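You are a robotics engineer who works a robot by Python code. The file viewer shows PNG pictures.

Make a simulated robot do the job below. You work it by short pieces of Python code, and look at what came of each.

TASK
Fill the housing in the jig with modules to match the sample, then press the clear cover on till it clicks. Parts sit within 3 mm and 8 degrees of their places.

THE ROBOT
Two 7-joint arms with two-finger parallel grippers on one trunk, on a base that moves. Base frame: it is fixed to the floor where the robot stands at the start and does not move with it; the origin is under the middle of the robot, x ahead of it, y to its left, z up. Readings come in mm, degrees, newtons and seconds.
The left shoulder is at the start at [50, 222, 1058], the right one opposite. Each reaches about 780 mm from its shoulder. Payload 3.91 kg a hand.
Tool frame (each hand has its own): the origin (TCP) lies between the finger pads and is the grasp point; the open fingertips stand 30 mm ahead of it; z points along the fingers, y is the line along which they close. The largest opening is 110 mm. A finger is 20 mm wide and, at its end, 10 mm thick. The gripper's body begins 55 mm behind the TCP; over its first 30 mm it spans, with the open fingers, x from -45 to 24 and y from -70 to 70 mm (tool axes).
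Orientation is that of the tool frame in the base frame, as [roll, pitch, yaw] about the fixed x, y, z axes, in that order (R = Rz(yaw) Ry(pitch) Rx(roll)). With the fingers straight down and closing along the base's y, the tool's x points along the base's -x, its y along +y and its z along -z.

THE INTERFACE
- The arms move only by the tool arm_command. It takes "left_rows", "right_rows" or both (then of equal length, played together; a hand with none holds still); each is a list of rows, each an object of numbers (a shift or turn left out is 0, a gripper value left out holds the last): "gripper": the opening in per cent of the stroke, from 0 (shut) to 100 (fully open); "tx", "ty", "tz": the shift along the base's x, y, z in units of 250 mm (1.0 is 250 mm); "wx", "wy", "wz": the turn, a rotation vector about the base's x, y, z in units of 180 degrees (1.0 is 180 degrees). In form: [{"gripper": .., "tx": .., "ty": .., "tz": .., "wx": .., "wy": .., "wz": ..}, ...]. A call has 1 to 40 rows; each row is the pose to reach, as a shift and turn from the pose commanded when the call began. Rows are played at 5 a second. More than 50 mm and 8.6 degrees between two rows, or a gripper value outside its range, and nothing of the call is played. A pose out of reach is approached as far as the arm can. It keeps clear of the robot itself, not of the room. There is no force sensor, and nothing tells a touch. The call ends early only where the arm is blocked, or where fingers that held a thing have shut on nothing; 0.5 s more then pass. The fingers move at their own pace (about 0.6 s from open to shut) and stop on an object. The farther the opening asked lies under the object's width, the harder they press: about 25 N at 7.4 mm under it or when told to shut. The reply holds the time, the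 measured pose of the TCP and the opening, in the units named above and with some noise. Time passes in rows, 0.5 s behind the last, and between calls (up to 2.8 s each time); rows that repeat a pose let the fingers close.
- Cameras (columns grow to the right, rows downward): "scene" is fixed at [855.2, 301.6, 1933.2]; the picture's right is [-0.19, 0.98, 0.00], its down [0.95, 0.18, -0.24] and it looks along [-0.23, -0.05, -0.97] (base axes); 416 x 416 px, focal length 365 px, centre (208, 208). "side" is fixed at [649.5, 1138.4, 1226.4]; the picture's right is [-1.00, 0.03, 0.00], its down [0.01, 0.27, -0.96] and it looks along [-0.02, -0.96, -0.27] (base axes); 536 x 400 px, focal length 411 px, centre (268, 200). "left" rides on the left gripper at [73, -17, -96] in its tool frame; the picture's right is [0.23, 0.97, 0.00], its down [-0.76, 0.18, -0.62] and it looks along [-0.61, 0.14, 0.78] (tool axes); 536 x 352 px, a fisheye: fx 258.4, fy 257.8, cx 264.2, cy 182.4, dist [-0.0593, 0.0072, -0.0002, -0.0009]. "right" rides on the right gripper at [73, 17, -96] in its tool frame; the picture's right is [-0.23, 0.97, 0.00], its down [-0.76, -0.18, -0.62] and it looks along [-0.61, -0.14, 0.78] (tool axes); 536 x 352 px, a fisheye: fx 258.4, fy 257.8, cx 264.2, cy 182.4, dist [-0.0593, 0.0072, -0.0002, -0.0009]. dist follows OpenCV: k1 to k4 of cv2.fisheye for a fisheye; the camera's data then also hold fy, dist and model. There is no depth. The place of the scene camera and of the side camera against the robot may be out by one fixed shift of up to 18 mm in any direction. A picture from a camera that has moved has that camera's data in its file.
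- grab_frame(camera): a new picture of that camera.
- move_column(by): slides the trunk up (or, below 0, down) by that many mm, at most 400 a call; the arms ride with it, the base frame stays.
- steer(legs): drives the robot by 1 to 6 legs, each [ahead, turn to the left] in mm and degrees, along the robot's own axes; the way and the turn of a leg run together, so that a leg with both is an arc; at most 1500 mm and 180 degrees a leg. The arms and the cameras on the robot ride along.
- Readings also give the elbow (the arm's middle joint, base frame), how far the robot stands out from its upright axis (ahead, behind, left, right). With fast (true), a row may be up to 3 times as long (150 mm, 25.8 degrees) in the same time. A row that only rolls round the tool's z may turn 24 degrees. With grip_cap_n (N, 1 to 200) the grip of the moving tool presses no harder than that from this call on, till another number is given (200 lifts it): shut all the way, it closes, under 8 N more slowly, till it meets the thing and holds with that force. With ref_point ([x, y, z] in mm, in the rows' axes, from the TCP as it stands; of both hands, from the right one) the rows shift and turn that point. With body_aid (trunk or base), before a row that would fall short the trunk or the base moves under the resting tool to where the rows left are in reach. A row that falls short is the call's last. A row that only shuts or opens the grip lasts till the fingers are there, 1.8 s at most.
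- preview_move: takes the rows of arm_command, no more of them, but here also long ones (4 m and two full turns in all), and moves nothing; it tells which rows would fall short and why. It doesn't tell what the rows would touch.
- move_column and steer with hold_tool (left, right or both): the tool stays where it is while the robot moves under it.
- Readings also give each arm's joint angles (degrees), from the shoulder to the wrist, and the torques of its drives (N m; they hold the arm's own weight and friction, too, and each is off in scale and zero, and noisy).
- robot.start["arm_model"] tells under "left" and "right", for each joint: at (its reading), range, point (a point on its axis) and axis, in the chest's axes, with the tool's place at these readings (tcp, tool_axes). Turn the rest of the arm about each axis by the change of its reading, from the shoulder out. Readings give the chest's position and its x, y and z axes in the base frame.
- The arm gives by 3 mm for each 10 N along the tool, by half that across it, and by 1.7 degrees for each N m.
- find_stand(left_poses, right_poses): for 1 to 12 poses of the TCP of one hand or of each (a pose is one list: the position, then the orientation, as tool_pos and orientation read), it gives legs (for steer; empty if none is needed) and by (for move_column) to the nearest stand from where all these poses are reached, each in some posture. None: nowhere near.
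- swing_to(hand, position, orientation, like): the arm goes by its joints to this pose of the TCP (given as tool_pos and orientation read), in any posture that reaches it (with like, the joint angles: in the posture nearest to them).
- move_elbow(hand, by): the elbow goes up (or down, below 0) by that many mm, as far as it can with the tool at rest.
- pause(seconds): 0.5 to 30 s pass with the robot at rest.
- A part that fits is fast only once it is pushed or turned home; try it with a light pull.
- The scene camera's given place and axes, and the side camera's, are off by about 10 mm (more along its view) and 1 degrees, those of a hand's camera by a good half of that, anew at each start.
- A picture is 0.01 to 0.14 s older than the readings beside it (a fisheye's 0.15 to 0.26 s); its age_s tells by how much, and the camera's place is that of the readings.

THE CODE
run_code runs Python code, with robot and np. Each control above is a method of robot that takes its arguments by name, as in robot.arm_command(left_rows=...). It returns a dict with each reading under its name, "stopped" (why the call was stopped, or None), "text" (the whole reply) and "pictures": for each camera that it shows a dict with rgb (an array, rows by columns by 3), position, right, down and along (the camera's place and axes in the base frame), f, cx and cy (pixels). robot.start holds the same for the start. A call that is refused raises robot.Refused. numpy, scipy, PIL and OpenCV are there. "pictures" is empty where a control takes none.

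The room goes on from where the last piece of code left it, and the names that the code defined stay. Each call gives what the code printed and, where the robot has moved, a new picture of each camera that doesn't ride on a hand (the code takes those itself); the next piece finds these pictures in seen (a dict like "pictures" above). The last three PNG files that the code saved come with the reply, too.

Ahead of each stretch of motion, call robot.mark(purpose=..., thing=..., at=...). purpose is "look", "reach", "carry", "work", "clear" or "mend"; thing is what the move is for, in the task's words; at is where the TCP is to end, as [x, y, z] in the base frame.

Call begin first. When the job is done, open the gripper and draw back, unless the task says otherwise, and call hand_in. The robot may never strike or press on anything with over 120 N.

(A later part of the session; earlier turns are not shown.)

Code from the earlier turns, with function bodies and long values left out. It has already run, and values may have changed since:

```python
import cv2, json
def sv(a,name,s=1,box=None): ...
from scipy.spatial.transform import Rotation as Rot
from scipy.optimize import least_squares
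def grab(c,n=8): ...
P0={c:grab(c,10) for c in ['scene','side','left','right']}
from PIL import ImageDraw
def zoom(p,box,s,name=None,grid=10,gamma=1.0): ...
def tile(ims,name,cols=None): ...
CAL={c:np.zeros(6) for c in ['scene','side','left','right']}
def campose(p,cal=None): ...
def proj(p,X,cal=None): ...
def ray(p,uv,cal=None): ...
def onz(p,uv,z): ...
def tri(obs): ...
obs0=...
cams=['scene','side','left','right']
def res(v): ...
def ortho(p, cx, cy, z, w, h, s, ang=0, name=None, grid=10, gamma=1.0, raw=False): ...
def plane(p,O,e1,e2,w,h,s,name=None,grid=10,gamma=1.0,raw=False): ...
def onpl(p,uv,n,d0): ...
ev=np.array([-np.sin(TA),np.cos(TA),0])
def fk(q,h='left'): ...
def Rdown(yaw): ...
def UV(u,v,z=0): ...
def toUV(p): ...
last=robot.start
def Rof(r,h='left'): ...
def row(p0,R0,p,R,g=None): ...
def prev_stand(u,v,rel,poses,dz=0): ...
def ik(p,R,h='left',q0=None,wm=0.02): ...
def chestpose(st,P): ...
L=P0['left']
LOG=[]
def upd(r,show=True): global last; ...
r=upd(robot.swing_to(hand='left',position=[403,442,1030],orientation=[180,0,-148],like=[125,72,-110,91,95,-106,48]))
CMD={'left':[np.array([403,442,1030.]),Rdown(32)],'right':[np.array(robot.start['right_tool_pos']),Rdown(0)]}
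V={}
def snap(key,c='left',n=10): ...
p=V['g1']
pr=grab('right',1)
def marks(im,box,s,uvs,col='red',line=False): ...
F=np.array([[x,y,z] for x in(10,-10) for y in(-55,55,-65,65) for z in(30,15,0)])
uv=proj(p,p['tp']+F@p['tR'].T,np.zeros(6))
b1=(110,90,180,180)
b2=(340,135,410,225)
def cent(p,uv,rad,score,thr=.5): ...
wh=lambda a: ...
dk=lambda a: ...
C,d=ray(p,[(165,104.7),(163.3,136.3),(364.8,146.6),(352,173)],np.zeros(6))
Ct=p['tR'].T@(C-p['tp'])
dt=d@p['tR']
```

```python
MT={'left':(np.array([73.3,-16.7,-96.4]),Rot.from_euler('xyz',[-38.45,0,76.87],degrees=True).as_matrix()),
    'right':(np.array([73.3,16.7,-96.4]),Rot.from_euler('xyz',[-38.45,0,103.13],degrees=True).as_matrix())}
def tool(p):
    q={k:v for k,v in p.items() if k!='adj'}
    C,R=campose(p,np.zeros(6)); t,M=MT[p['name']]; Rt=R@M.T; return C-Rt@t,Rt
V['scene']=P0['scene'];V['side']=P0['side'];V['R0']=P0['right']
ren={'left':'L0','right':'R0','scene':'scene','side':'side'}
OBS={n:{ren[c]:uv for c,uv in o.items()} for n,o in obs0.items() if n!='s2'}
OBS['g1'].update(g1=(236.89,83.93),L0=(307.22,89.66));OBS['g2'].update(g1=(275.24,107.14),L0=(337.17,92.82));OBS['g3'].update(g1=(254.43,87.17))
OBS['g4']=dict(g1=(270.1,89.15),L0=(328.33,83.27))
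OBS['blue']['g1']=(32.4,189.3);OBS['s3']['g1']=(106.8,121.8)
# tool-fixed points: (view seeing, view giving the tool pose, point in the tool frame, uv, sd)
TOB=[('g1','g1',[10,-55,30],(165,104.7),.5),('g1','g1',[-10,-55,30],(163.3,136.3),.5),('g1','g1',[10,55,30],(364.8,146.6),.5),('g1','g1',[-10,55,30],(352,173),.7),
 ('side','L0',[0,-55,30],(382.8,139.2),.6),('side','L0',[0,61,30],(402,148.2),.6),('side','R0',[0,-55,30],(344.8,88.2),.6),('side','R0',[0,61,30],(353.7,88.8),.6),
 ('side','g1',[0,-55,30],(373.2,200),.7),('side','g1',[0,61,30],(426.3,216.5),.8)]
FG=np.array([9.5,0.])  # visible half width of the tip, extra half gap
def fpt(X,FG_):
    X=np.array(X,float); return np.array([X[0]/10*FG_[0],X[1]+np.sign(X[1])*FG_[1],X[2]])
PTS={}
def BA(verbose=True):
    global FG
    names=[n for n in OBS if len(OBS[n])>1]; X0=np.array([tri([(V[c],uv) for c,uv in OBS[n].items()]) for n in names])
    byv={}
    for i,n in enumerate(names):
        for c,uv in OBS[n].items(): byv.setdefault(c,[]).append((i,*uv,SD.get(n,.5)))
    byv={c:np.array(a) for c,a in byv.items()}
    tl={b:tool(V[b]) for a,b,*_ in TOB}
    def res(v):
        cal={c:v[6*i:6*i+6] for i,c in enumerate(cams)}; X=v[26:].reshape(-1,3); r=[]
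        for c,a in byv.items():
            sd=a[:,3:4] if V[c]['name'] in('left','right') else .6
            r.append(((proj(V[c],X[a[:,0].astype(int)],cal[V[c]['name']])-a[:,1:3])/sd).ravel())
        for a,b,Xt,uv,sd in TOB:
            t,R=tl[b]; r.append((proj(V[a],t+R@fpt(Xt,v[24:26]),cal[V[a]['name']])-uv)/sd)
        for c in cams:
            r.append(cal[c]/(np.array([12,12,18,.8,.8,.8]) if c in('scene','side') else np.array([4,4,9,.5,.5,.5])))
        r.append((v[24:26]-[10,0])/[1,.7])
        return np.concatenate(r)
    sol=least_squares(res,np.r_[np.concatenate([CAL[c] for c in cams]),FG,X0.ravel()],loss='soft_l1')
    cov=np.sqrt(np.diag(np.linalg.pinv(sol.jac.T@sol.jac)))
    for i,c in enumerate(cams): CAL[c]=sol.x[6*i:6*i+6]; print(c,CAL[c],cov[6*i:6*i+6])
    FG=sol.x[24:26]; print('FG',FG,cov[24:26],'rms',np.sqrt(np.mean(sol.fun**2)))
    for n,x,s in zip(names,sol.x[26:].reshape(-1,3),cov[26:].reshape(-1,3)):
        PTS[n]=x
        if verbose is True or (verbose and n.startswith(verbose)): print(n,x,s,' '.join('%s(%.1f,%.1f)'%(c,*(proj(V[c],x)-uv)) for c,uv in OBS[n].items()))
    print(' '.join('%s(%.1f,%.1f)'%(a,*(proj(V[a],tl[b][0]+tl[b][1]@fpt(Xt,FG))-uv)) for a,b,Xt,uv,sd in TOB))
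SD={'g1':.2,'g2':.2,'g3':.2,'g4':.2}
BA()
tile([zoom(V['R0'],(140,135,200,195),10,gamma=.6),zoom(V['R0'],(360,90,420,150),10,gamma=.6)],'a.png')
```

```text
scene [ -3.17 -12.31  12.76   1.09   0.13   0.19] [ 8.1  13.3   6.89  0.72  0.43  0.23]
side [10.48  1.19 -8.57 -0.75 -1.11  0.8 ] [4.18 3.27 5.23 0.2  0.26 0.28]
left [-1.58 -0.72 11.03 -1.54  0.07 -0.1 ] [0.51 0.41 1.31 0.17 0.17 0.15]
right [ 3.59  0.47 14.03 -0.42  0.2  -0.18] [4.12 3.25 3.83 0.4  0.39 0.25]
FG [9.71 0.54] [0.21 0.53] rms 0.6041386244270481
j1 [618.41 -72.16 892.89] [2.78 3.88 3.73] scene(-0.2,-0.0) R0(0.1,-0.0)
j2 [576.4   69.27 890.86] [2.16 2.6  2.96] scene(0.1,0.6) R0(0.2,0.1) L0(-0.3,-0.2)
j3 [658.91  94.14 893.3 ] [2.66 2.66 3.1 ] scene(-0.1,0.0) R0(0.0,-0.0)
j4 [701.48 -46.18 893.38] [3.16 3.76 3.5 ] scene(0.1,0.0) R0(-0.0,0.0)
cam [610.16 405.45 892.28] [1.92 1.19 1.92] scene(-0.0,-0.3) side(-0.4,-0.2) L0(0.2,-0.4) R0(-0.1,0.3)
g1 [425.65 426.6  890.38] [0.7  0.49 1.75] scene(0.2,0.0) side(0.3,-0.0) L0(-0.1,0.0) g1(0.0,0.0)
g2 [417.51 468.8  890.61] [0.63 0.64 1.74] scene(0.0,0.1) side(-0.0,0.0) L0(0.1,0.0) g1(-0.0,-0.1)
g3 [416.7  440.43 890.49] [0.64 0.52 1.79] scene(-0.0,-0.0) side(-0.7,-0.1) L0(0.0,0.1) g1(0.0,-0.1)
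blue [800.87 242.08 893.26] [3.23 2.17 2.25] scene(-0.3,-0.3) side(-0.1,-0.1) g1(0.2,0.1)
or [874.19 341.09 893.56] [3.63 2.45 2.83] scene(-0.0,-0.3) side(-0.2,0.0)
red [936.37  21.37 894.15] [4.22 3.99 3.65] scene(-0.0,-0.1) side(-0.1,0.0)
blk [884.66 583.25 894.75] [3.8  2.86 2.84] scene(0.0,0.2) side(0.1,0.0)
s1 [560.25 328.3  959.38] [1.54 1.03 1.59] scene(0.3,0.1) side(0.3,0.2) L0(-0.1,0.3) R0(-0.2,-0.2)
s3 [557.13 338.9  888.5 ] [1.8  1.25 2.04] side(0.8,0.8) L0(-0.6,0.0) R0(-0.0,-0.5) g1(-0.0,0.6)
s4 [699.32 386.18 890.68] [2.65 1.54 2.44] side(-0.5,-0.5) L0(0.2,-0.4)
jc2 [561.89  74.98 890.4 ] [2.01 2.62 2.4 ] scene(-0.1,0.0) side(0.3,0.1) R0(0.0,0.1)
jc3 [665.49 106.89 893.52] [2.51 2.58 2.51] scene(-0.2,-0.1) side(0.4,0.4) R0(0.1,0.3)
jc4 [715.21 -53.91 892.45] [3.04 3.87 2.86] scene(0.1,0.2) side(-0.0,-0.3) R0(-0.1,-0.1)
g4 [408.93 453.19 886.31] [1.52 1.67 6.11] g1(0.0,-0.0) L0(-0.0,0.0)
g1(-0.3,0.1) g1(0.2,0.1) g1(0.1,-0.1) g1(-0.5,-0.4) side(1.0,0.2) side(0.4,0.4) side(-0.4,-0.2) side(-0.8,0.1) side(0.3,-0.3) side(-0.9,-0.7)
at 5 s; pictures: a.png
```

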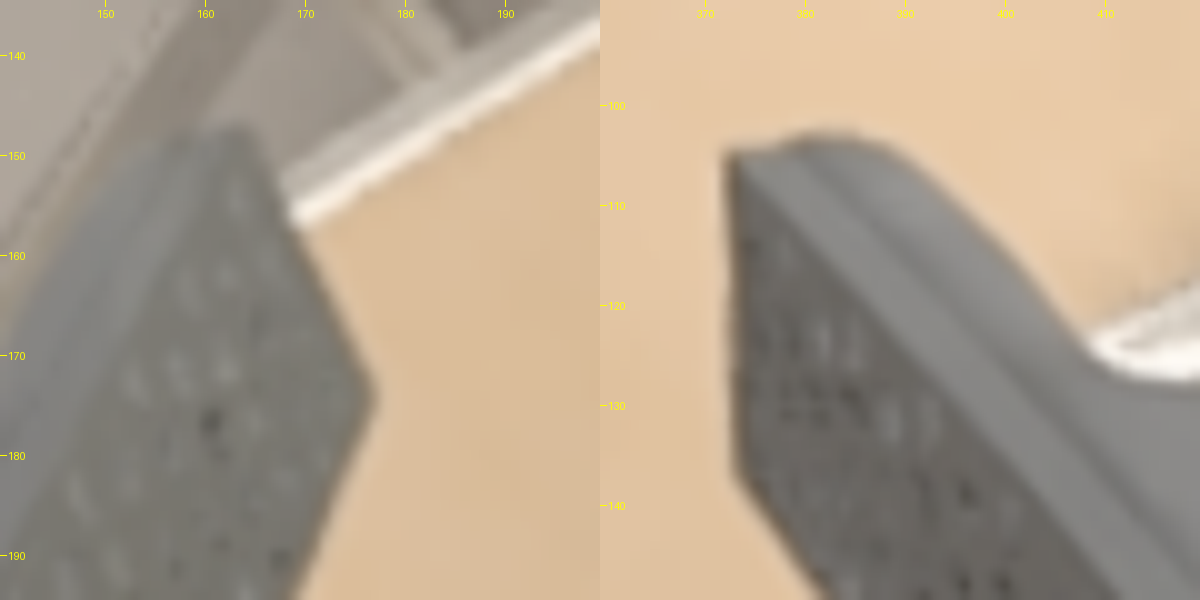

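```python
TOB+= [('R0','R0',[10,-55,30],(164.2,146.8),.6),('R0','R0',[-10,-55,30],(177.2,174),.6),('R0','R0',[10,55,30],(371.3,104.5),.6),('R0','R0',[-10,55,30],(372.6,136.8),.6)]
OBS['s3'].pop('side');OBS.pop('s4')
BA('g')
from scipy.interpolate import PchipInterpolator
def mkrows(wps,h='left',g=None,g0=None,speed=40,rs=8,gspan=(0,.8),nmin=2,blend=40,n=None):
    # wps: list of (pos, R); corner-rounded path, eased at both ends
    p0,R0=CMD[h]; Ps=[p0]+[np.array(w[0],float) for w in wps]; W=[np.zeros(3)]; Rp=R0
    for w in wps:
        rv=Rot.from_matrix(w[1]@R0.T).as_rotvec(); a=np.linalg.norm(rv)
        if a>1e-6:
            alt=rv*(a-2*np.pi)/a
            if np.linalg.norm(alt-W[-1])<np.linalg.norm(rv-W[-1]): rv=alt
        W.append(rv)
    Q=np.c_[np.array(Ps),np.array(W)]; pts=[Q[0]]
    for i in range(1,len(Q)-1):
        a,b,c=Q[i-1],Q[i],Q[i+1]; la=np.linalg.norm((a-b)[:3])+1e-9; lc=np.linalg.norm((c-b)[:3])+1e-9
        A=b+(a-b)*min(.5,blend/la); C=b+(c-b)*min(.5,blend/lc)
        for t in np.linspace(0,1,12): pts.append((1-t)**2*A+2*t*(1-t)*b+t*t*C)
    pts.append(Q[-1]); pts=np.array(pts); d=np.diff(pts,axis=0)
    ds=np.maximum(np.linalg.norm(d[:,:3],axis=1)/speed,np.degrees(np.linalg.norm(d[:,3:],axis=1))/rs)+1e-9; s=np.r_[0,np.cumsum(ds)]
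    N=max(nmin,n or 0)
    while True:
        k=np.arange(N); v=np.minimum(1,np.minimum((k+1)/2.5,(N-k)/3.5))
        if v.sum()>=s[-1]: break
        N+=1
    ss=np.cumsum(v)/v.sum()*s[-1]; out=np.stack([np.interp(ss,s,pts[:,j]) for j in range(6)],1); rows=[]
    g0=last[h+'_width'] if g0 is None else g0
    for i,o in enumerate(out):
        dd=(o[:3]-p0)/250; w=o[3:]/np.pi
        r=dict(tx=float(dd[0]),ty=float(dd[1]),tz=float(dd[2]),wx=float(w[0]),wy=float(w[1]),wz=float(w[2]))
        if g is not None and (i+1)/N>=gspan[0]: r['gripper']=float(np.clip(g/1.1,0,100))
        rows.append(r)
    return rows
def go(wps,h='left',check=True,cap=None,**k):
    rows=mkrows(wps,h,**k)
    if check:
        t=robot.preview_move(**{h+'_rows':rows})['text']
        if not t.startswith('every'): print('NOT MOVED',t); return None
    ex={} if cap is None else {'grip_cap_n':cap}
    r=upd(robot.arm_command(**{h+'_rows':rows},**ex))
    CMD[h]=[np.array(wps[-1][0],float),wps[-1][1]]
    return r
def rot2(a):
    a=np.radians(a); return np.array([[np.cos(a),-np.sin(a)],[np.sin(a),np.cos(a)]])
gc=onz(V['g1'],[(227.4,72.7),(291.8,85.8),(282.9,117.6),(262.6,113.2),(224,90.5)],PTS['g1'][2]);print(gc)
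ang=np.degrees(np.arctan2(*(gc[1]-gc[0])[[1,0]]));print(ang,np.linalg.norm(gc[1]-gc[0]),np.linalg.norm(gc[1]-gc[2]),np.linalg.norm(gc[4]-gc[0]))
gxy=(gc[0]+gc[1])[:2]/2+rot2(ang)@[0,-11];print(gxy)
robot.mark(purpose='reach',thing='green board module',at=[*map(float,gxy),917])
go([([*gxy,950],Rdown(ang-90))],g=76)
p=snap('g2');V['sd2']=grab('side',4);print(tool(p)[0],CMD['left'][0],Rot.from_matrix(tool(p)[1]@CMD['left'][1].T).as_rotvec()*57.3)
zoom(p,(150,70,390,220),6,'a.png');zoom(V['sd2'],(355,200,435,290),10,'b.png')
```

```text
scene [-4.34 -9.89  8.59  1.18  0.12  0.24] [ 8.17 12.63  4.38  0.68  0.42  0.22]
side [  9.33   0.28 -10.75  -0.82  -1.09   0.82] [4.07 3.26 4.4  0.19 0.24 0.28]
left [-1.39 -0.65 10.59 -1.55 -0.02 -0.06] [0.5  0.41 1.35 0.17 0.17 0.14]
right [-3.31  1.52 15.89 -0.27  0.64  0.03] [0.63 0.56 1.41 0.26 0.22 0.12]
FG [9.67 0.75] [0.18 0.55] rms 0.6091105476008785
g1 [425.86 426.51 889.88] [0.67 0.51 1.67] scene(0.3,0.1) side(0.3,-0.0) L0(-0.1,0.0) g1(0.0,0.0)
g2 [417.73 468.86 890.12] [0.6  0.64 1.66] scene(0.1,0.1) side(-0.0,0.0) L0(0.1,0.0) g1(-0.0,-0.0)
g3 [416.89 440.4  889.99] [0.62 0.53 1.71] scene(0.1,-0.0) side(-0.7,-0.1) L0(0.0,0.1) g1(0.0,-0.1)
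g4 [409.06 453.15 886.01] [1.53 1.68 6.11] g1(0.0,-0.0) L0(-0.0,0.0)
g1(-0.4,0.3) g1(0.2,0.0) g1(0.2,-0.1) g1(-0.3,-0.6) side(1.1,0.2) side(0.6,0.5) side(-0.3,-0.3) side(-0.7,0.1) side(0.4,-0.4) side(-0.8,-0.7) R0(-0.2,-0.3) R0(0.2,-0.0) R0(0.3,0.1) R0(-0.5,0.1)
[[423.51 412.4  889.88]
 [391.27 463.59 889.88]
 [420.29 482.45 889.88]
 [431.06 465.12 889.88]
 [439.11 422.08 889.88]]
122.20235970992125 60.49685717926666 34.60999938878663 18.3566254434994
[416.7  443.86]
{'stopped': None, 't': 6.4, 'left_tool_pos': [418.2, 444.2, 951.0], 'left_orientation': [180.0, -0.1, -147.8], 'left_width': 76.0, 'left_joint angles': [114.4, 74.9, -104.3, 91.4, 96.6, -99.1, 48.4], 'left_joint torques': [9.0, -4.29, 5.02, 0.01, 0.03, -0.13, -0.1], 'robot x, y, heading': [-0.5, -0.7, 0.2], 'chest position': [-1.1, 0.0, 1059.1]}
[418.65 442.68 951.16] [416.7  443.86 950.  ] [-0.04 -0.11  0.06]
at 6 s; pictures: scene, side, a.png, b.png
```

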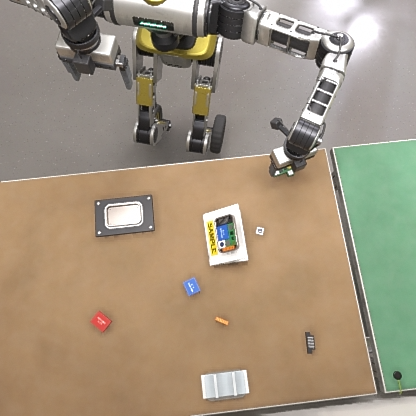

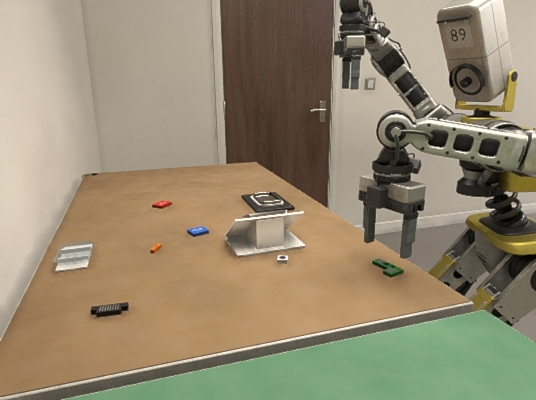

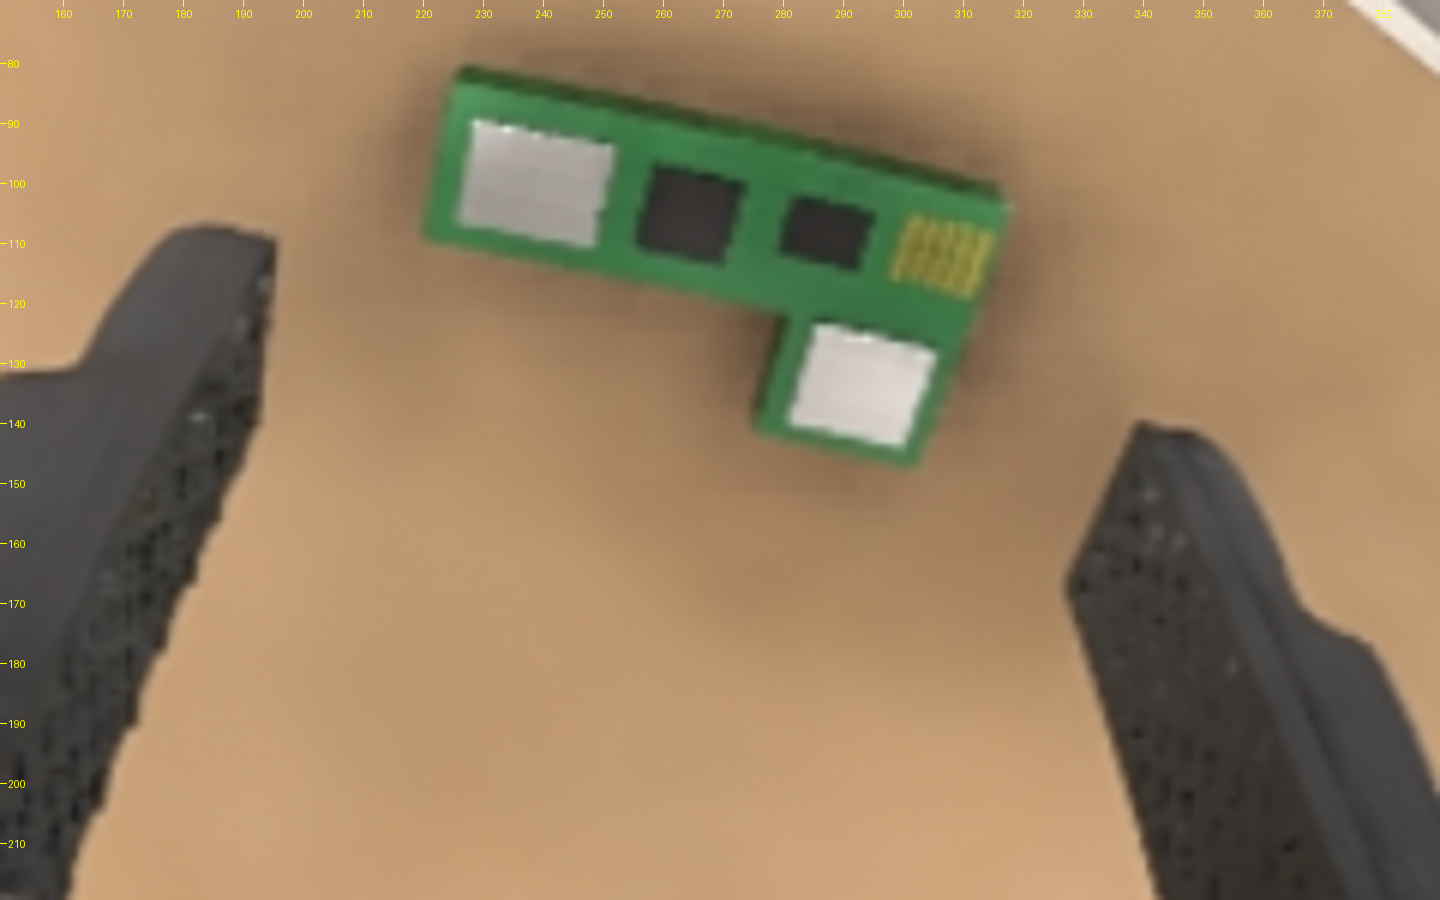

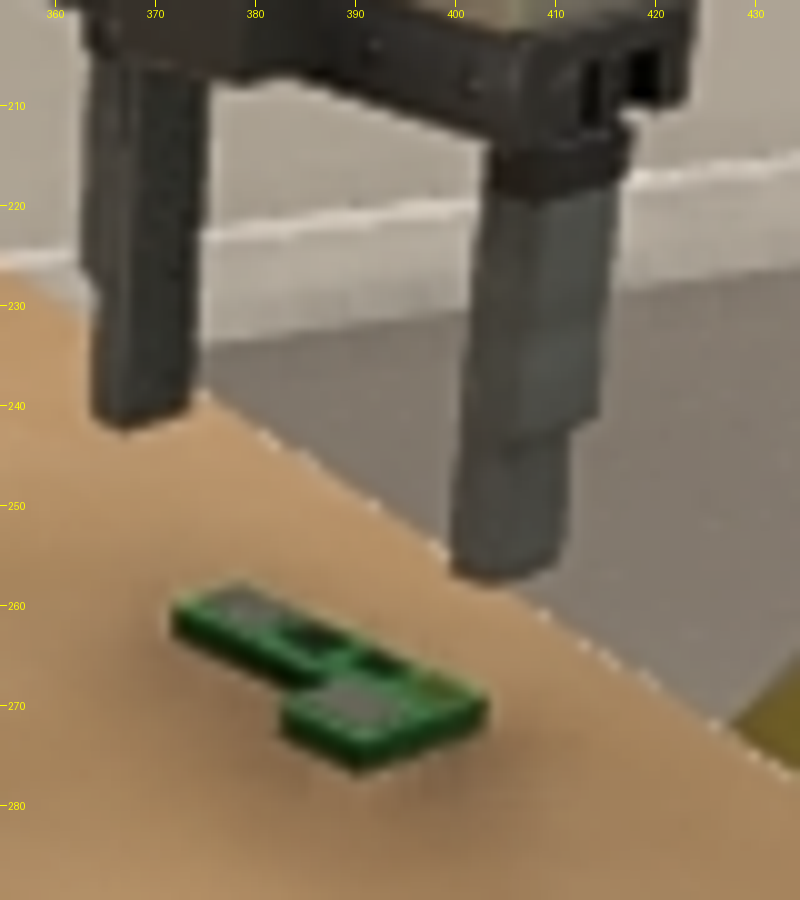

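```python
old=V['g2'];p=snap('g2');print(tool(p)[0],tool(old)[0],old['sd'],p['sd'])
for q in (old,p): print(cent(q,(238,100),20,wh),cent(q,(293,133),19,wh),cent(q,(264,105),11,dk),cent(q,(287,108),10,dk))
tile([zoom(p,(175,98,215,148),16,gamma=.7,grid=5),zoom(p,(315,130,355,180),16,gamma=.7,grid=5)],'a.png')
```

```text
[418.65 442.68 951.16] [418.65 442.68 951.16] [0. 0. 0.] [0. 0. 0.]
(array([238.5 ,  99.93]), 411.609375) (array([293.14, 133.88]), 344.890625) (array([264.33, 105.1 ]), 226.15625) (array([287.08, 108.24]), 142.546875)
(array([238.5 ,  99.93]), 411.484375) (array([293.15, 133.88]), 344.78125) (array([264.33, 105.1 ]), 226.703125) (array([287.08, 108.24]), 142.6875)
at 6 s; pictures: a.png
```

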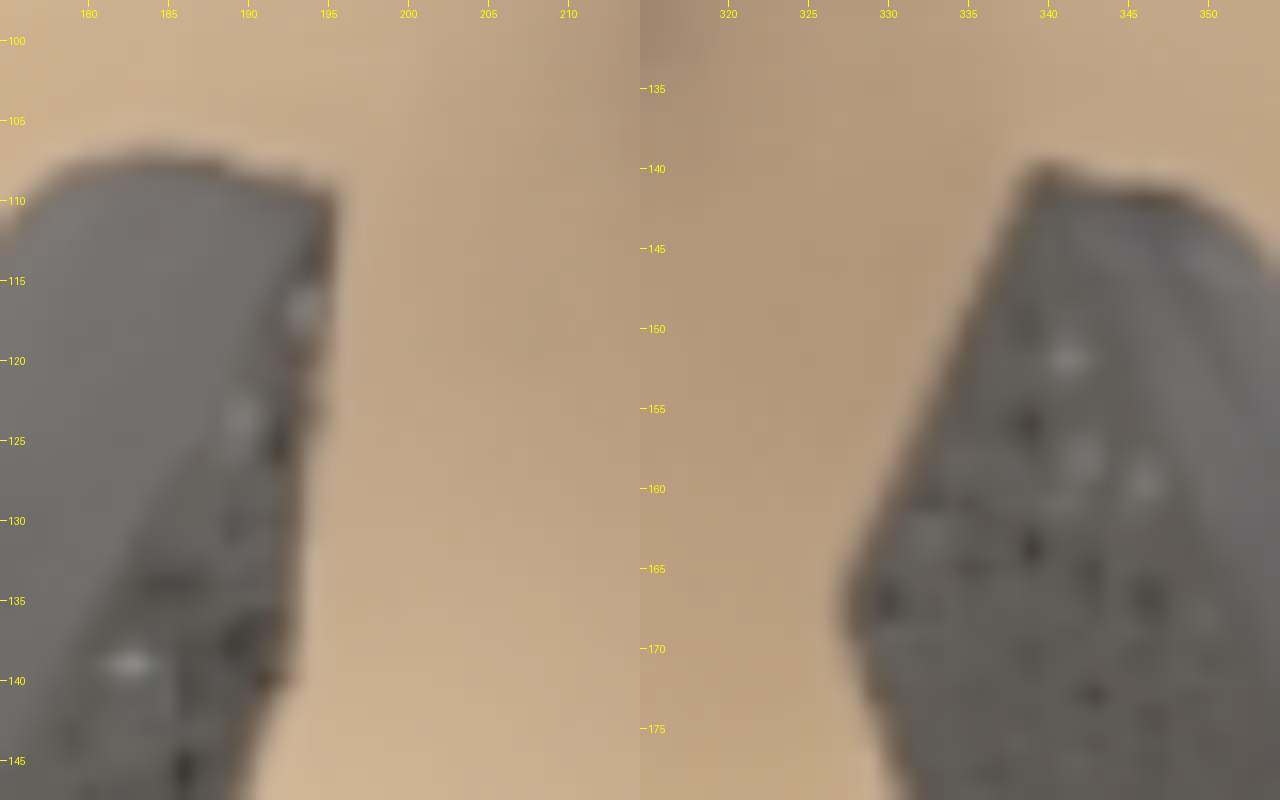

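```python
for n,uv in zip(['g1','g2','g3','g4'],[(238.5,99.93),(293.15,133.88),(264.33,105.1),(287.08,108.24)]): OBS[n]['g2']=uv
TOB+=[('g2','g2',[10,-38,30],(195.7,109.4),.4),('g2','g2',[-10,-38,30],(192.4,140.6),.6),('g2','g2',[10,38,30],(338.7,139.1),.4),('g2','g2',[-10,38,30],(326.5,167),.5),
('side','g2',[0,-38,30],(370.3,241.7),.6),('side','g2',[-10,38,30],(399.3,256.6),.6),('side','g2',[-10,-38,30],(367.3,242.7),.6)]
BA('g')
zg=np.mean([PTS[n][2] for n in('g1','g2','g3','g4')])
tile([ortho(V[k],418,444,zg,80,50,10,122.2,grid=5) for k in('g2','g1','L0','side')],'a.png',2)
a,B,_=fk(last['left_joint angles']);print(a+last['chest position'],tool(V['g1'])[0],tool(V['L0'])[0])
print(onpl(V['side'],(390.3,273.2),ev,onz(V['side'],(390.3,273.2),zg)@ev),onpl(V['side'],(390.3,277),ev,onz(V['side'],(390.3,273.2),zg)@ev))
```

```text
scene [-7.9  -8.14 12.53  1.37  0.2   0.43] [ 8.61 12.42  3.53  0.66  0.44  0.22]
side [ 4.15  4.13 -8.22 -0.69 -0.71  0.43] [3.61 2.96 3.02 0.18 0.23 0.24]
left [ 0.04  1.4  12.87 -0.61 -0.56  0.05] [0.26 0.27 0.86 0.09 0.1  0.12]
right [-2.33  2.16 17.8   0.16  0.29 -0.07] [0.51 0.48 0.82 0.19 0.18 0.12]
FG [ 9.46 -0.  ] [0.12 0.29] rms 1.4967221343909298
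g1 [424.22 424.42 887.62] [0.51 0.36 1.37] scene(0.3,-0.1) side(0.5,0.3) L0(-0.2,0.1) g1(0.3,-1.9) g2(-0.1,0.2)
g2 [416.6  466.73 887.1 ] [0.49 0.68 1.5 ] scene(-0.0,0.2) side(-0.1,0.7) L0(-0.1,0.0) g1(-0.0,-1.9) g2(0.1,0.2)
g3 [415.32 438.22 888.06] [0.41 0.4  1.23] scene(0.0,-0.2) side(-0.6,0.1) L0(-0.1,0.2) g1(0.1,-2.0) g2(0.0,0.1)
g4 [409.53 453.9  875.88] [2.25 3.34 9.55] g1(0.7,-1.0) L0(0.1,0.2) g2(-0.2,0.1)
g1(-0.5,0.4) g1(0.1,-0.1) g1(0.3,-0.6) g1(0.2,-0.8) side(1.4,0.0) side(1.0,0.0) side(-0.5,-0.2) side(-0.8,0.0) side(0.8,-0.7) side(-0.8,-1.1) R0(-0.1,-0.2) R0(0.2,-0.0) R0(0.2,0.2) R0(-0.4,0.1) g2(-0.1,0.0) g2(0.1,0.4) g2(-0.1,-0.2) g2(0.1,-0.4) side(-0.0,-0.1) side(-0.7,-0.4) side(-0.5,-0.0)
[416.82 443.81 952.41] [ 403.62  441.6  1031.6 ] [ 393.88  359.8  1133.67]
[416.28 472.7  884.66] [415.66 472.52 876.96]
at 6 s; pictures: a.png
```

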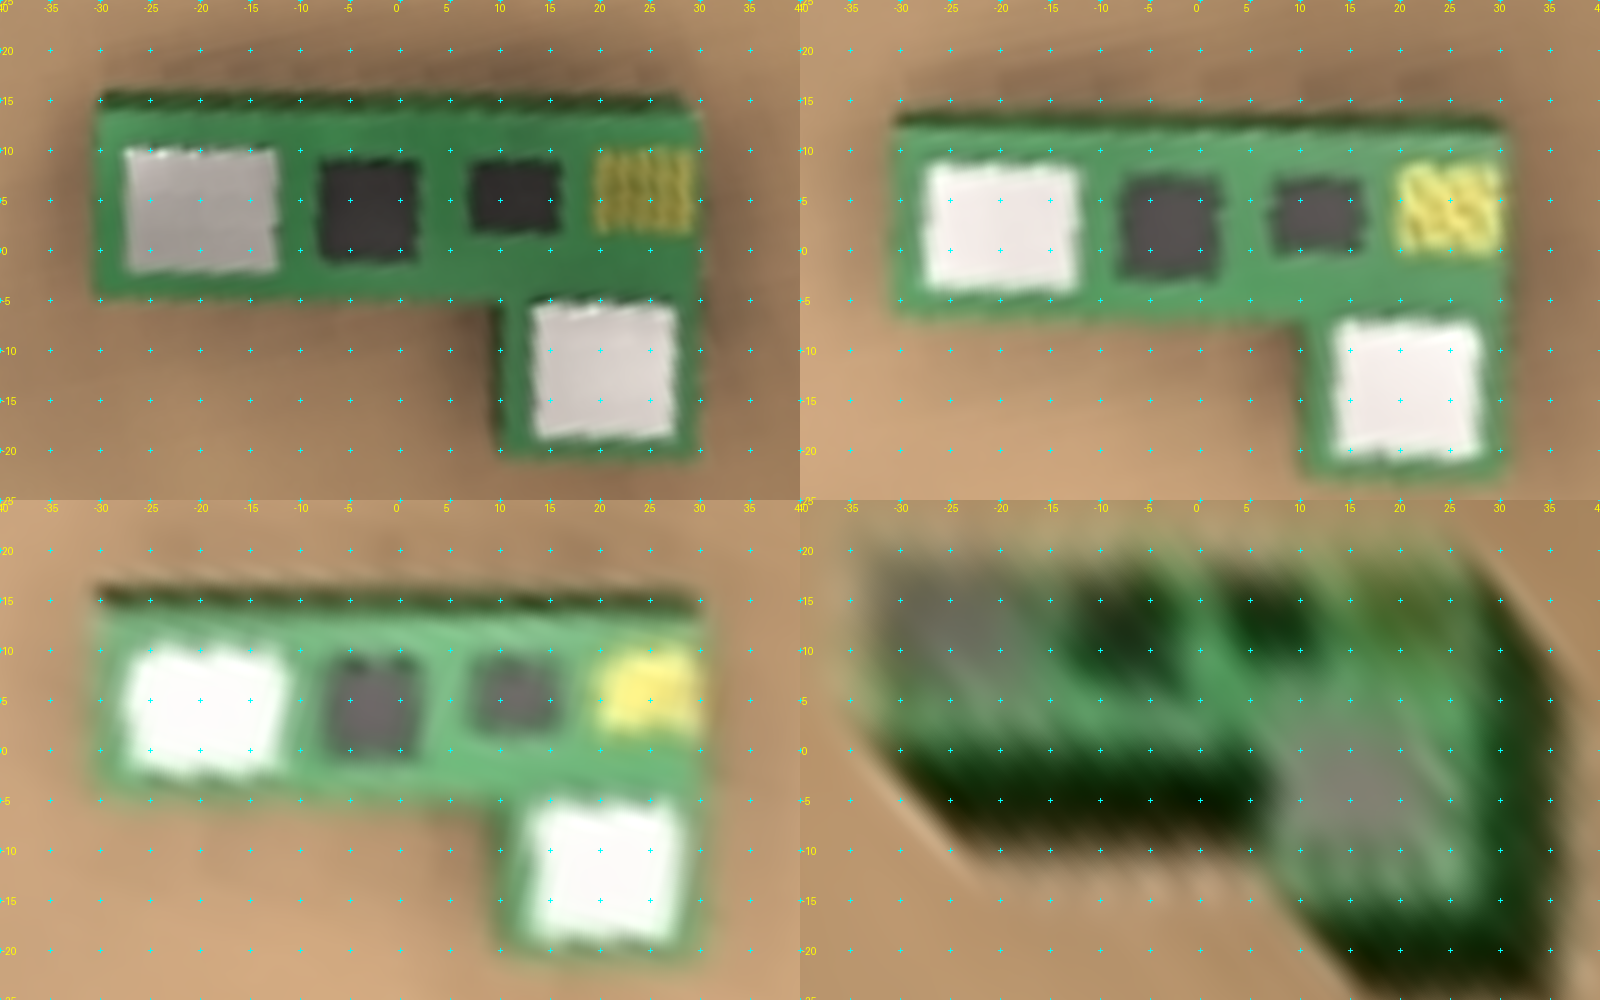

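```python
from scipy.sparse import lil_matrix
def fuse(p):
    # camera pose from the mean of the pose given with the picture, the reading and the command
    if 'raw' not in p: p['raw']={k:p[k].copy() for k in('position','right','down','along')}
    q=dict(p);q.update(p['raw']);q.pop('adj',None); t,R=tool(q)
    ts=[t,p['tp']];Rs=[R,p['tR']]
    if 'cmd' in p and np.linalg.norm(Rot.from_matrix(p['cmd'][1]@R.T).as_rotvec())<.01: Rs.append(p['cmd'][1])
    t=np.mean(ts,0);R=Rot.from_matrix(Rs).mean().as_matrix(); m,M=MT[p['name']]; Rc=R@M
    p['position']=t+R@m;p['right'],p['down'],p['along']=Rc.T.copy(); p['tcam']=ts[0]
for k in('L0','R0','g1','g2'): fuse(V[k])
_snap=snap
def snap(key,c='left',n=10):
    p=_snap(key,c,n)
    if c in('left','right'): fuse(p); print(key,'cam',p['tcam'],'read',p['tp'],'cmd',p['cmd'][0])
    return p
def BA(verbose=True):
    global FG
    names=[n for n in OBS if len(OBS[n])>1]; X0=np.array([PTS[n] if n in PTS else tri([(V[c],uv) for c,uv in OBS[n].items()]) for n in names])
    byv={}
    for i,n in enumerate(names):
        for c,uv in OBS[n].items(): byv.setdefault(c,[]).append((i,*uv,SD.get(n,.5)))
    byv={c:np.array(a) for c,a in byv.items()}
    hv=[c for c in byv if V[c]['name'] in('left','right')]; o=26+6*len(hv)
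    W={c:{k:v for k,v in V[c].items() if k!='rgb'} for c in V}
    def res(v):
        cal={c:v[6*i:6*i+6] for i,c in enumerate(cams)}; X=v[o:].reshape(-1,3); r=[]
        for i,c in enumerate(hv):
            W[c]['adj']=v[26+6*i:32+6*i]; r.append(W[c]['adj']/np.array([.7,.7,.6,.1,.1,.1]))
        for c,a in byv.items():
            sd=a[:,3:4] if c in hv else .5
            r.append(((proj(W[c],X[a[:,0].astype(int)],cal[W[c]['name']])-a[:,1:3])/sd).ravel())
        tl={b:tool(W[b]) for b in set(t[1] for t in TOB)}
        for a,b,Xt,uv,sd in TOB:
            t,R=tl[b]; r.append((proj(W[a],t+R@fpt(Xt,v[24:26]),cal[W[a]['name']])-uv)/sd)
        for c in cams:
            r.append(cal[c]/(np.array([12,12,18,.8,.8,.8]) if c in('scene','side') else np.array([4,4,12,.6,.6,.6])))
        r.append((v[24:26]-[10,0])/[1,.7])
        for grp,sd in FLAT:
            z=np.array([X[names.index(n),2] for n in grp if n in names]); r.append((z-z.mean())/sd)
        return np.concatenate(r)
    v0=np.r_[np.concatenate([CAL[c] for c in cams]),FG,np.concatenate([V[c].get('adj',np.zeros(6)) for c in hv]),X0.ravel()]
    sol=least_squares(res,v0,loss='soft_l1',f_scale=2,x_scale='jac',max_nfev=15)
    cov=np.sqrt(np.diag(np.linalg.pinv(sol.jac.T@sol.jac)))
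    for i,c in enumerate(cams): CAL[c]=sol.x[6*i:6*i+6]; print(c,CAL[c],cov[6*i:6*i+6])
    for i,c in enumerate(hv): V[c]['adj']=sol.x[26+6*i:32+6*i]; print(' adj',c,V[c]['adj'])
    FG=sol.x[24:26]; print('FG',FG,cov[24:26],'rms',np.sqrt(np.mean(sol.fun**2)))
    for n,x,s in zip(names,sol.x[o:].reshape(-1,3),cov[o:].reshape(-1,3)):
        PTS[n]=x
        if verbose is True or (verbose and n.startswith(verbose)): print(n,x,s,' '.join('%s(%.1f,%.1f)'%(c,*(proj(V[c],x)-uv)) for c,uv in OBS[n].items()))
    print(' '.join('%s(%.1f,%.1f)'%(a,*(proj(V[a],tool(V[b])[0]+tool(V[b])[1]@fpt(Xt,FG))-uv)) for a,b,Xt,uv,sd in TOB))
FLAT=[(['g1','g2','g3','g4'],.2),(['j1','j2','j3','j4'],.2),(['jc2','jc3','jc4'],.5),(['g1','cam','blue','or','red','blk'],1.0)]
BA()
print(tool(V['g2'])[0])
```

```text
scene [-7.87 -7.89 11.21  1.36  0.21  0.44] [7.17 8.86 3.34 0.47 0.37 0.17]
side [ 3.37  4.46 -9.81 -0.7  -0.68  0.43] [2.98 2.36 3.14 0.14 0.18 0.14]
left [-0.28  1.65 11.52 -0.56 -0.42 -0.07] [0.53 0.59 0.89 0.24 0.2  0.11]
right [-2.28  1.7  16.74 -0.12  0.26  0.  ] [0.62 0.54 0.83 0.22 0.21 0.13]
 adj R0 [-0.24  0.19  0.17  0.01 -0.01  0.02]
 adj L0 [ 0.45  0.36  0.28  0.08 -0.01 -0.03]
 adj g1 [-0.33 -0.44 -1.17 -0.04  0.09  0.04]
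 adj g2 [ 0.51  0.14  0.02  0.01 -0.03  0.01]
FG [9.57 0.43] [0.11 0.3 ] rms 0.5000421964479899
j1 [616.23 -77.09 888.78] [1.76 1.6  1.62] scene(-0.0,0.1) R0(0.0,-0.1)
j2 [573.97  64.55 888.77] [1.38 1.34 1.61] scene(-0.1,0.2) R0(0.3,0.1) L0(-0.2,-0.3)
j3 [657.6   89.58 888.77] [1.72 1.45 1.62] scene(-0.1,0.0) R0(0.1,-0.1)
j4 [699.66 -51.37 888.77] [1.99 1.67 1.62] scene(0.2,0.0) R0(-0.2,0.1)
cam [609.82 402.61 887.77] [1.23 1.12 1.2 ] scene(-0.1,-0.4) side(-0.2,-0.1) L0(0.3,-0.1) R0(-0.2,0.2)
g1 [424.36 424.99 887.38] [0.65 0.62 0.94] scene(0.3,-0.1) side(0.5,0.2) L0(-0.0,-0.0) g1(0.1,-0.0) g2(-0.1,0.0)
g2 [416.41 467.34 887.38] [0.67 0.73 0.94] scene(0.0,-0.0) side(0.1,0.3) L0(0.1,-0.1) g1(-0.1,0.0) g2(0.0,0.0)
g3 [415.49 438.99 887.4 ] [0.65 0.64 0.95] scene(0.0,-0.1) side(-0.6,0.2) L0(0.1,0.1) g1(0.1,-0.0) g2(-0.0,-0.0)
blue [801.3  237.98 888.14] [1.83 1.59 1.35] scene(-0.3,-0.2) side(-0.2,-0.2) g1(0.5,-0.1)
or [875.33 337.09 887.69] [2.04 1.91 1.43] scene(0.0,-0.2) side(-0.2,-0.1)
red [936.28  14.96 887.79] [2.31 2.32 1.51] scene(-0.0,-0.1) side(-0.1,-0.0)
blk [887.21 580.44 888.18] [2.25 2.05 1.45] scene(-0.1,0.3) side(0.2,0.1)
s1 [560.13 325.55 955.88] [1.08 0.96 1.12] scene(0.3,0.2) side(0.4,0.3) L0(-0.4,0.2) R0(0.1,-0.1)
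s3 [556.41 336.07 884.34] [1.69 0.99 2.05] L0(-0.5,0.2) R0(0.0,-0.5) g1(0.2,0.2)
jc2 [559.95  70.54 887.8 ] [1.35 1.33 1.4 ] scene(-0.2,-0.1) side(0.3,-0.2) R0(0.2,0.2)
jc3 [664.58 102.35 888.15] [1.56 1.44 1.43] scene(-0.2,0.1) side(0.3,0.8) R0(0.0,0.1)
jc4 [713.28 -59.13 887.94] [1.86 1.72 1.44] scene(0.3,0.2) side(0.0,-0.2) R0(-0.2,-0.0)
g4 [406.72 450.61 887.36] [0.65 0.66 0.96] g1(-0.0,-0.1) L0(0.1,-0.0) g2(-0.0,0.0)
g1(-0.2,0.2) g1(0.3,-0.1) g1(0.1,-0.2) g1(-0.1,-0.5) side(0.9,-0.2) side(0.6,-0.2) side(-0.2,-0.1) side(-0.4,0.2) side(0.6,-0.1) side(-0.6,-0.6) R0(-0.2,-0.1) R0(0.2,0.0) R0(0.2,0.0) R0(-0.4,0.0) g2(-0.1,-0.0) g2(0.0,0.4) g2(-0.0,0.1) g2(0.1,-0.0) side(-0.2,-0.3) side(-0.7,-0.4) side(-0.8,-0.2)
[418.98 443.6  951.13]
at 6 s; pictures: none, as the robot has not moved
```

```python
p=V['g2']
gc=onz(p,[(225,83.3),(318,103.8),(302.3,147.6),(275.8,141.8),(281.5,122),(219.7,109.6)],887.2);print(gc)
ang=np.degrees(np.arctan2(*(gc[1]-gc[0])[[1,0]]));print(ang,(gc[:,:2]-gc[0,:2])@rot2(ang))
gxy=(gc[0]+gc[1])[:2]/2+rot2(ang)@[0,-10.5]
def aim(p,pos,R):
    # command that brings the tool (as seen in view p) to pos,R
    t,Rt=tool(p); return CMD['left'][0]+np.array(pos)-t, R
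tgt=aim(p,[*gxy,913.6],Rdown(ang-90));print(gxy,tgt[0])
go([tgt],g=68,speed=20)
p=snap('g3');V['sd3']=grab('side',4)
zoom(p,(170,90,370,215),7,'a.png');zoom(V['sd3'],(355,235,420,290),16,'b.png',grid=5)
```

```text
[[421.82 411.26 887.2 ]
 [389.99 461.77 887.2 ]
 [419.03 479.99 887.2 ]
 [429.12 463.82 887.2 ]
 [416.06 455.45 887.2 ]
 [437.73 420.78 887.2 ]]
122.2242275899542 [[  0.     0.  ]
 [ 59.7    0.  ]
 [ 59.63 -34.29]
 [ 40.57 -34.2 ]
 [ 40.45 -18.68]
 [ -0.43 -18.53]]
[414.79 442.11] [412.5  442.37 912.47]
{'stopped': None, 't': 7.6, 'left_tool_pos': [411.2, 442.5, 912.8], 'left_orientation': [180.0, -0.1, -147.8], 'left_width': 67.9, 'left_joint angles': [110.1, 77.1, -105.5, 94.4, 94.8, -93.8, 49.1], 'left_joint torques': [8.19, -4.67, 5.19, -0.05, 0.04, -0.04, -0.09], 'robot x, y, heading': [-0.5, -0.7, 0.2], 'chest position': [-1.1, 0.0, 1059.0]}
g3 cam [412.61 443.72 912.95] read [411.2 442.5 912.8] cmd [412.5  442.37 912.47]
at 8 s; pictures: scene, side, a.png, b.png
```

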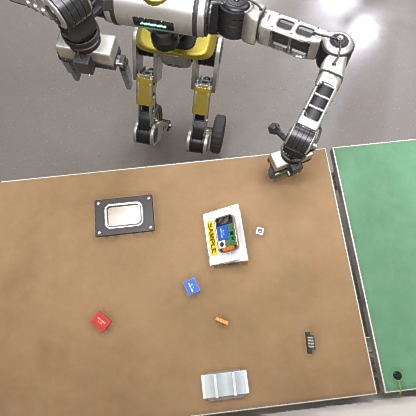

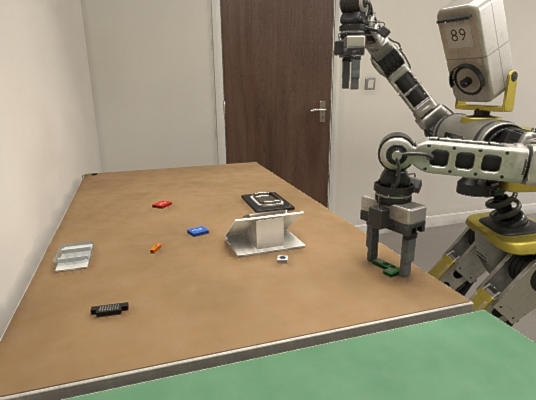

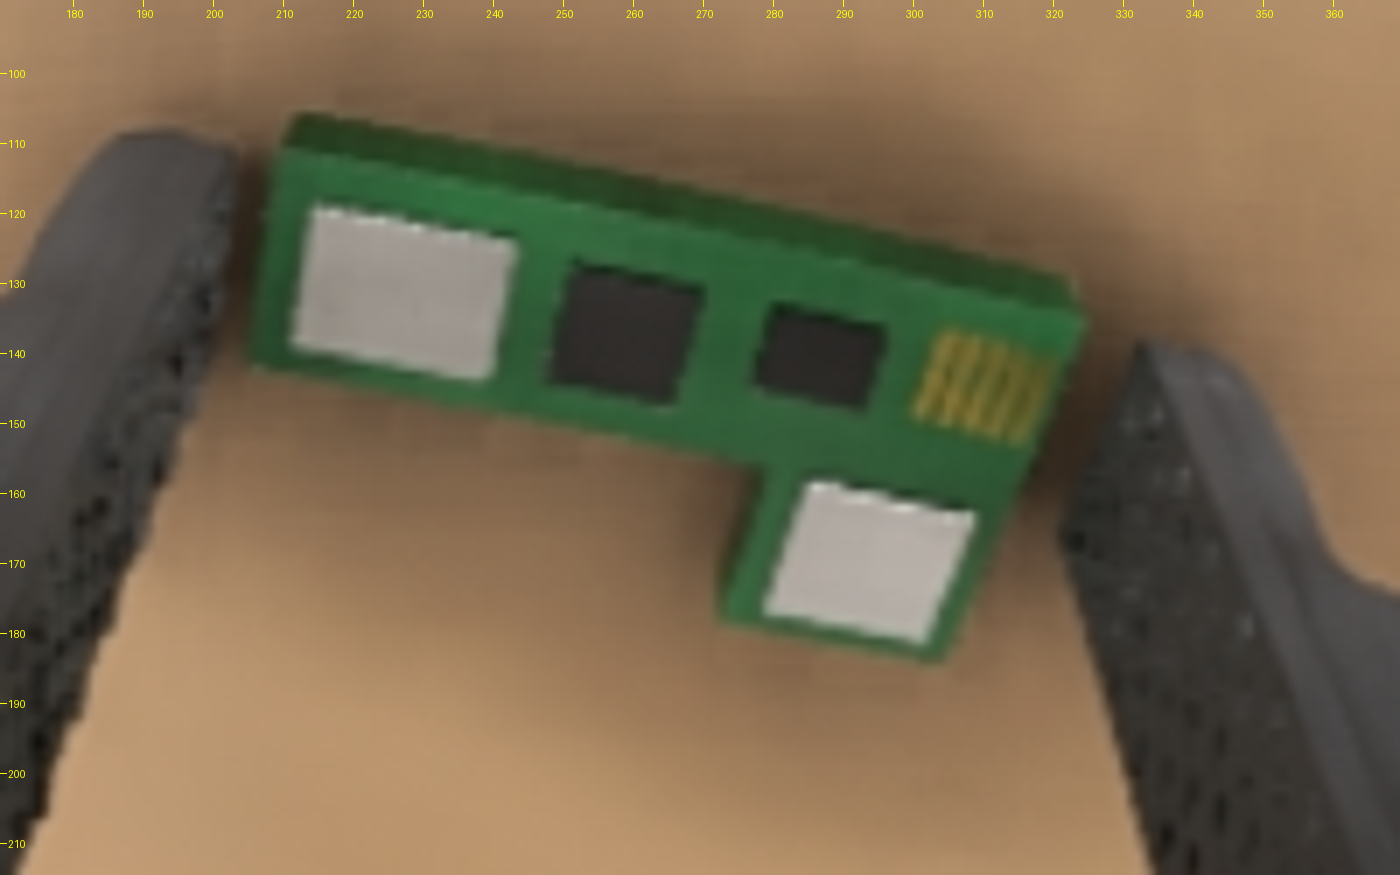

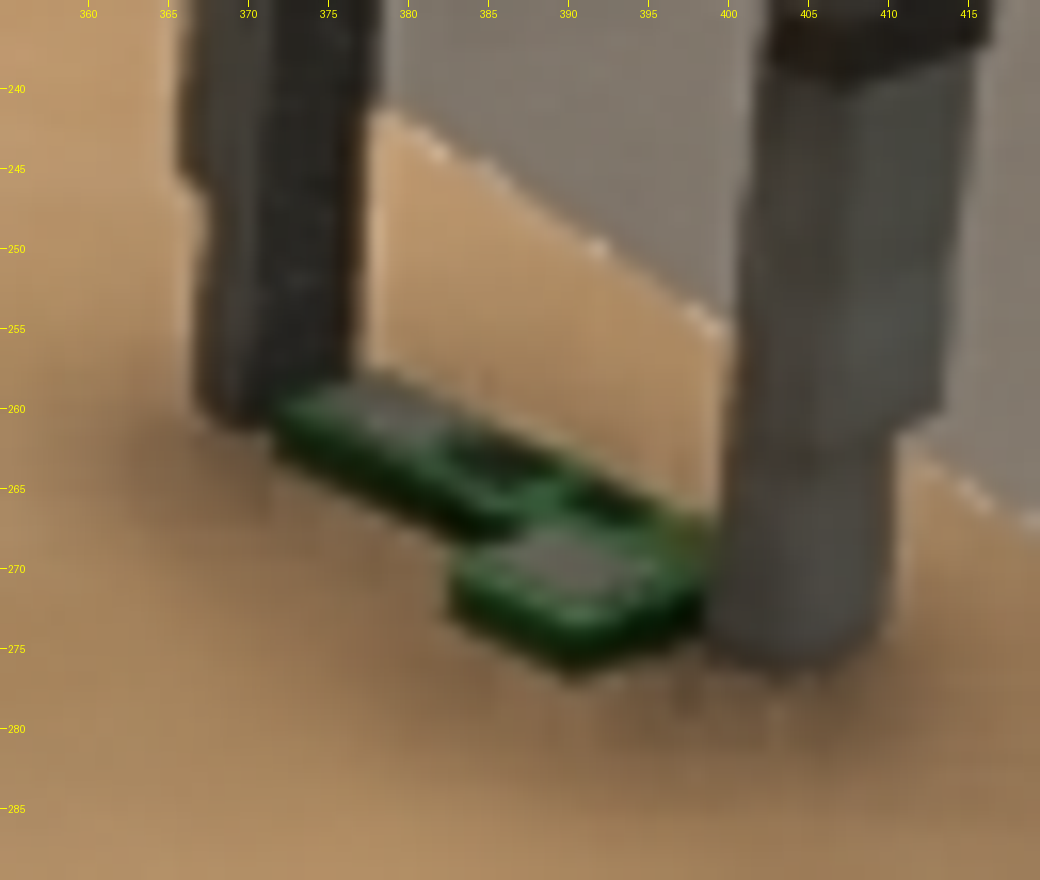

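```python
p=V['g3']
for n,c in zip(['g1','g2','g3','g4'],[cent(p,(227,131),24,wh),cent(p,(293,169),23,wh),cent(p,(259,137),13,dk),cent(p,(286,140),12,dk)]): OBS[n]['g3']=tuple(c[0]);print(c)
TOB+=[('g3','g3',[10,-34,30],(203.4,110.6),.5),('g3','g3',[10,34,30],(332.2,137.6),.5),('g3','g3',[-10,34,30],(320.3,165.8),.5),
('side','g3',[-10,34,30],(398.3,275.8),.6),('side','g3',[-10,-34,30],(370.3,261.8),.6)]
BA('g')
t,R=tool(p);zg=PTS['g1'][2];print(t,zg-(t[2]-30))
def intool(p,uv,zt):
    t,R=tool(p);C,d=ray(p,uv);Ct=R.T@(C-t);dt=d@R; return Ct+dt*((zt-Ct[2])/dt[...,2])[...,None]
print(intool(p,[(209.2,110.7),(324.7,135),(304.3,184.5),(272.3,178.4),(278.8,156),(204.7,141.5)],t[2]-zg+.2))
for th in(6,7,8):print(th,intool(p,[(212,105.2),(321.5,128.7)],t[2]-zg+.2+th))
```

```text
(array([227.09, 131.36]), 598.21875)
(array([293.51, 169.86]), 472.140625)
(array([258.67, 137.08]), 340.9375)
(array([286.55, 140.41]), 216.6875)
scene [-8.01 -6.95 11.49  1.48  0.23  0.36] [7.11 8.86 3.18 0.47 0.36 0.16]
side [ 3.87  5.3  -8.68 -0.68 -0.66  0.24] [2.89 2.32 2.82 0.14 0.18 0.14]
left [-1.35  2.89  9.93 -0.15 -0.01  0.  ] [0.48 0.54 0.82 0.22 0.18 0.1 ]
right [-1.99  2.15 15.52 -0.01  0.15 -0.06] [0.6  0.54 0.76 0.21 0.2  0.13]
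 adj R0 [-0.25  0.24  0.13  0.01  0.01  0.03]
 adj L0 [ 0.7  -0.38  0.24 -0.03 -0.08 -0.06]
 adj g1 [-0.88 -0.3  -1.01 -0.04  0.09  0.05]
 adj g2 [-0.6   0.26 -0.29 -0.01  0.03  0.02]
 adj g3 [ 1.21  0.19  0.88  0.04 -0.05 -0.02]
FG [9.65 0.99] [0.1  0.26] rms 0.5481774179579558
g1 [422.66 424.74 887.34] [0.58 0.49 0.83] scene(0.3,-0.0) side(0.8,0.3) L0(-0.0,0.0) g1(0.2,0.0) g2(0.1,0.1) g3(-0.2,-0.1)
g2 [414.58 467.23 887.34] [0.59 0.6  0.83] scene(0.1,0.0) side(0.5,0.5) L0(0.0,-0.0) g1(-0.2,0.0) g2(-0.1,-0.0) g3(0.1,0.0)
g3 [413.7  438.73 887.35] [0.58 0.51 0.84] scene(0.0,-0.1) side(-0.2,0.4) L0(0.0,0.1) g1(0.1,-0.0) g2(0.0,-0.0) g3(-0.0,0.0)
g4 [404.82 450.38 887.27] [0.58 0.54 0.85] g1(-0.0,-0.1) L0(0.0,-0.0) g2(-0.1,-0.1) g3(0.0,0.2)
g1(0.2,0.1) g1(0.5,-0.2) g1(-0.3,-0.2) g1(-0.4,-0.5) side(0.4,-0.3) side(0.1,-0.1) side(-0.2,0.0) side(-0.3,0.3) side(0.4,-0.2) side(-0.3,-0.3) R0(-0.2,-0.1) R0(0.2,-0.0) R0(0.2,0.1) R0(-0.3,0.1) g2(0.0,-0.1) g2(-0.1,0.3) g2(0.1,0.2) g2(0.2,0.0) side(-0.3,-0.0) side(-0.2,0.1) side(-0.8,0.0) g3(-0.3,-0.1) g3(0.1,0.1) g3(0.2,-0.1) side(-0.2,-1.1) side(-1.2,-0.8)
[413.21 443.35 913.84] 3.5009849361661054
[[ 11.6  -31.4   26.7 ]
 [ 11.57  29.01  26.7 ]
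 [-22.75  28.9   26.7 ]
 [-22.64   9.33  26.7 ]
 [ -6.97   8.97  26.7 ]
 [ -6.64 -31.56  26.7 ]]
6 [[ 12.26 -31.16  32.7 ]
 [ 12.07  28.24  32.7 ]]
7 [[ 11.84 -31.28  33.7 ]
 [ 11.64  28.6   33.7 ]]
8 [[ 11.41 -31.4   34.7 ]
 [ 11.21  28.96  34.7 ]]
at 8 s; pictures: none, as the robot has not moved
```

```python
def grip(w,cap=None,h='left'):
    ex={} if cap is None else {'grip_cap_n':cap}
    return upd(robot.arm_command(**{h+'_rows':[{'gripper':float(w/1.1)}]},**ex))
grip(0,cap=6)
p=snap('g4');V['sd4']=grab('side',4)
zoom(p,(170,90,370,215),7,'a.png');zoom(V['sd4'],(355,235,420,290),16,'b.png',grid=5)
```

```text
{'stopped': None, 't': 8.6, 'left_tool_pos': [411.4, 442.4, 912.8], 'left_orientation': [180.0, -0.1, -147.8], 'left_width': 60.6, 'left_joint angles': [110.1, 77.1, -105.5, 94.4, 94.8, -93.8, 49.1], 'left_joint torques': [8.4, -3.95, 5.1, 0.33, 0.06, -0.14, -0.08], 'robot x, y, heading': [-0.5, -0.7, 0.2], 'chest position': [-1.1, 0.0, 1059.0]}
g4 cam [412.83 443.72 912.96] read [411.4 442.4 912.8] cmd [412.5  442.37 912.47]
at 9 s; pictures: scene, side, a.png, b.png
```

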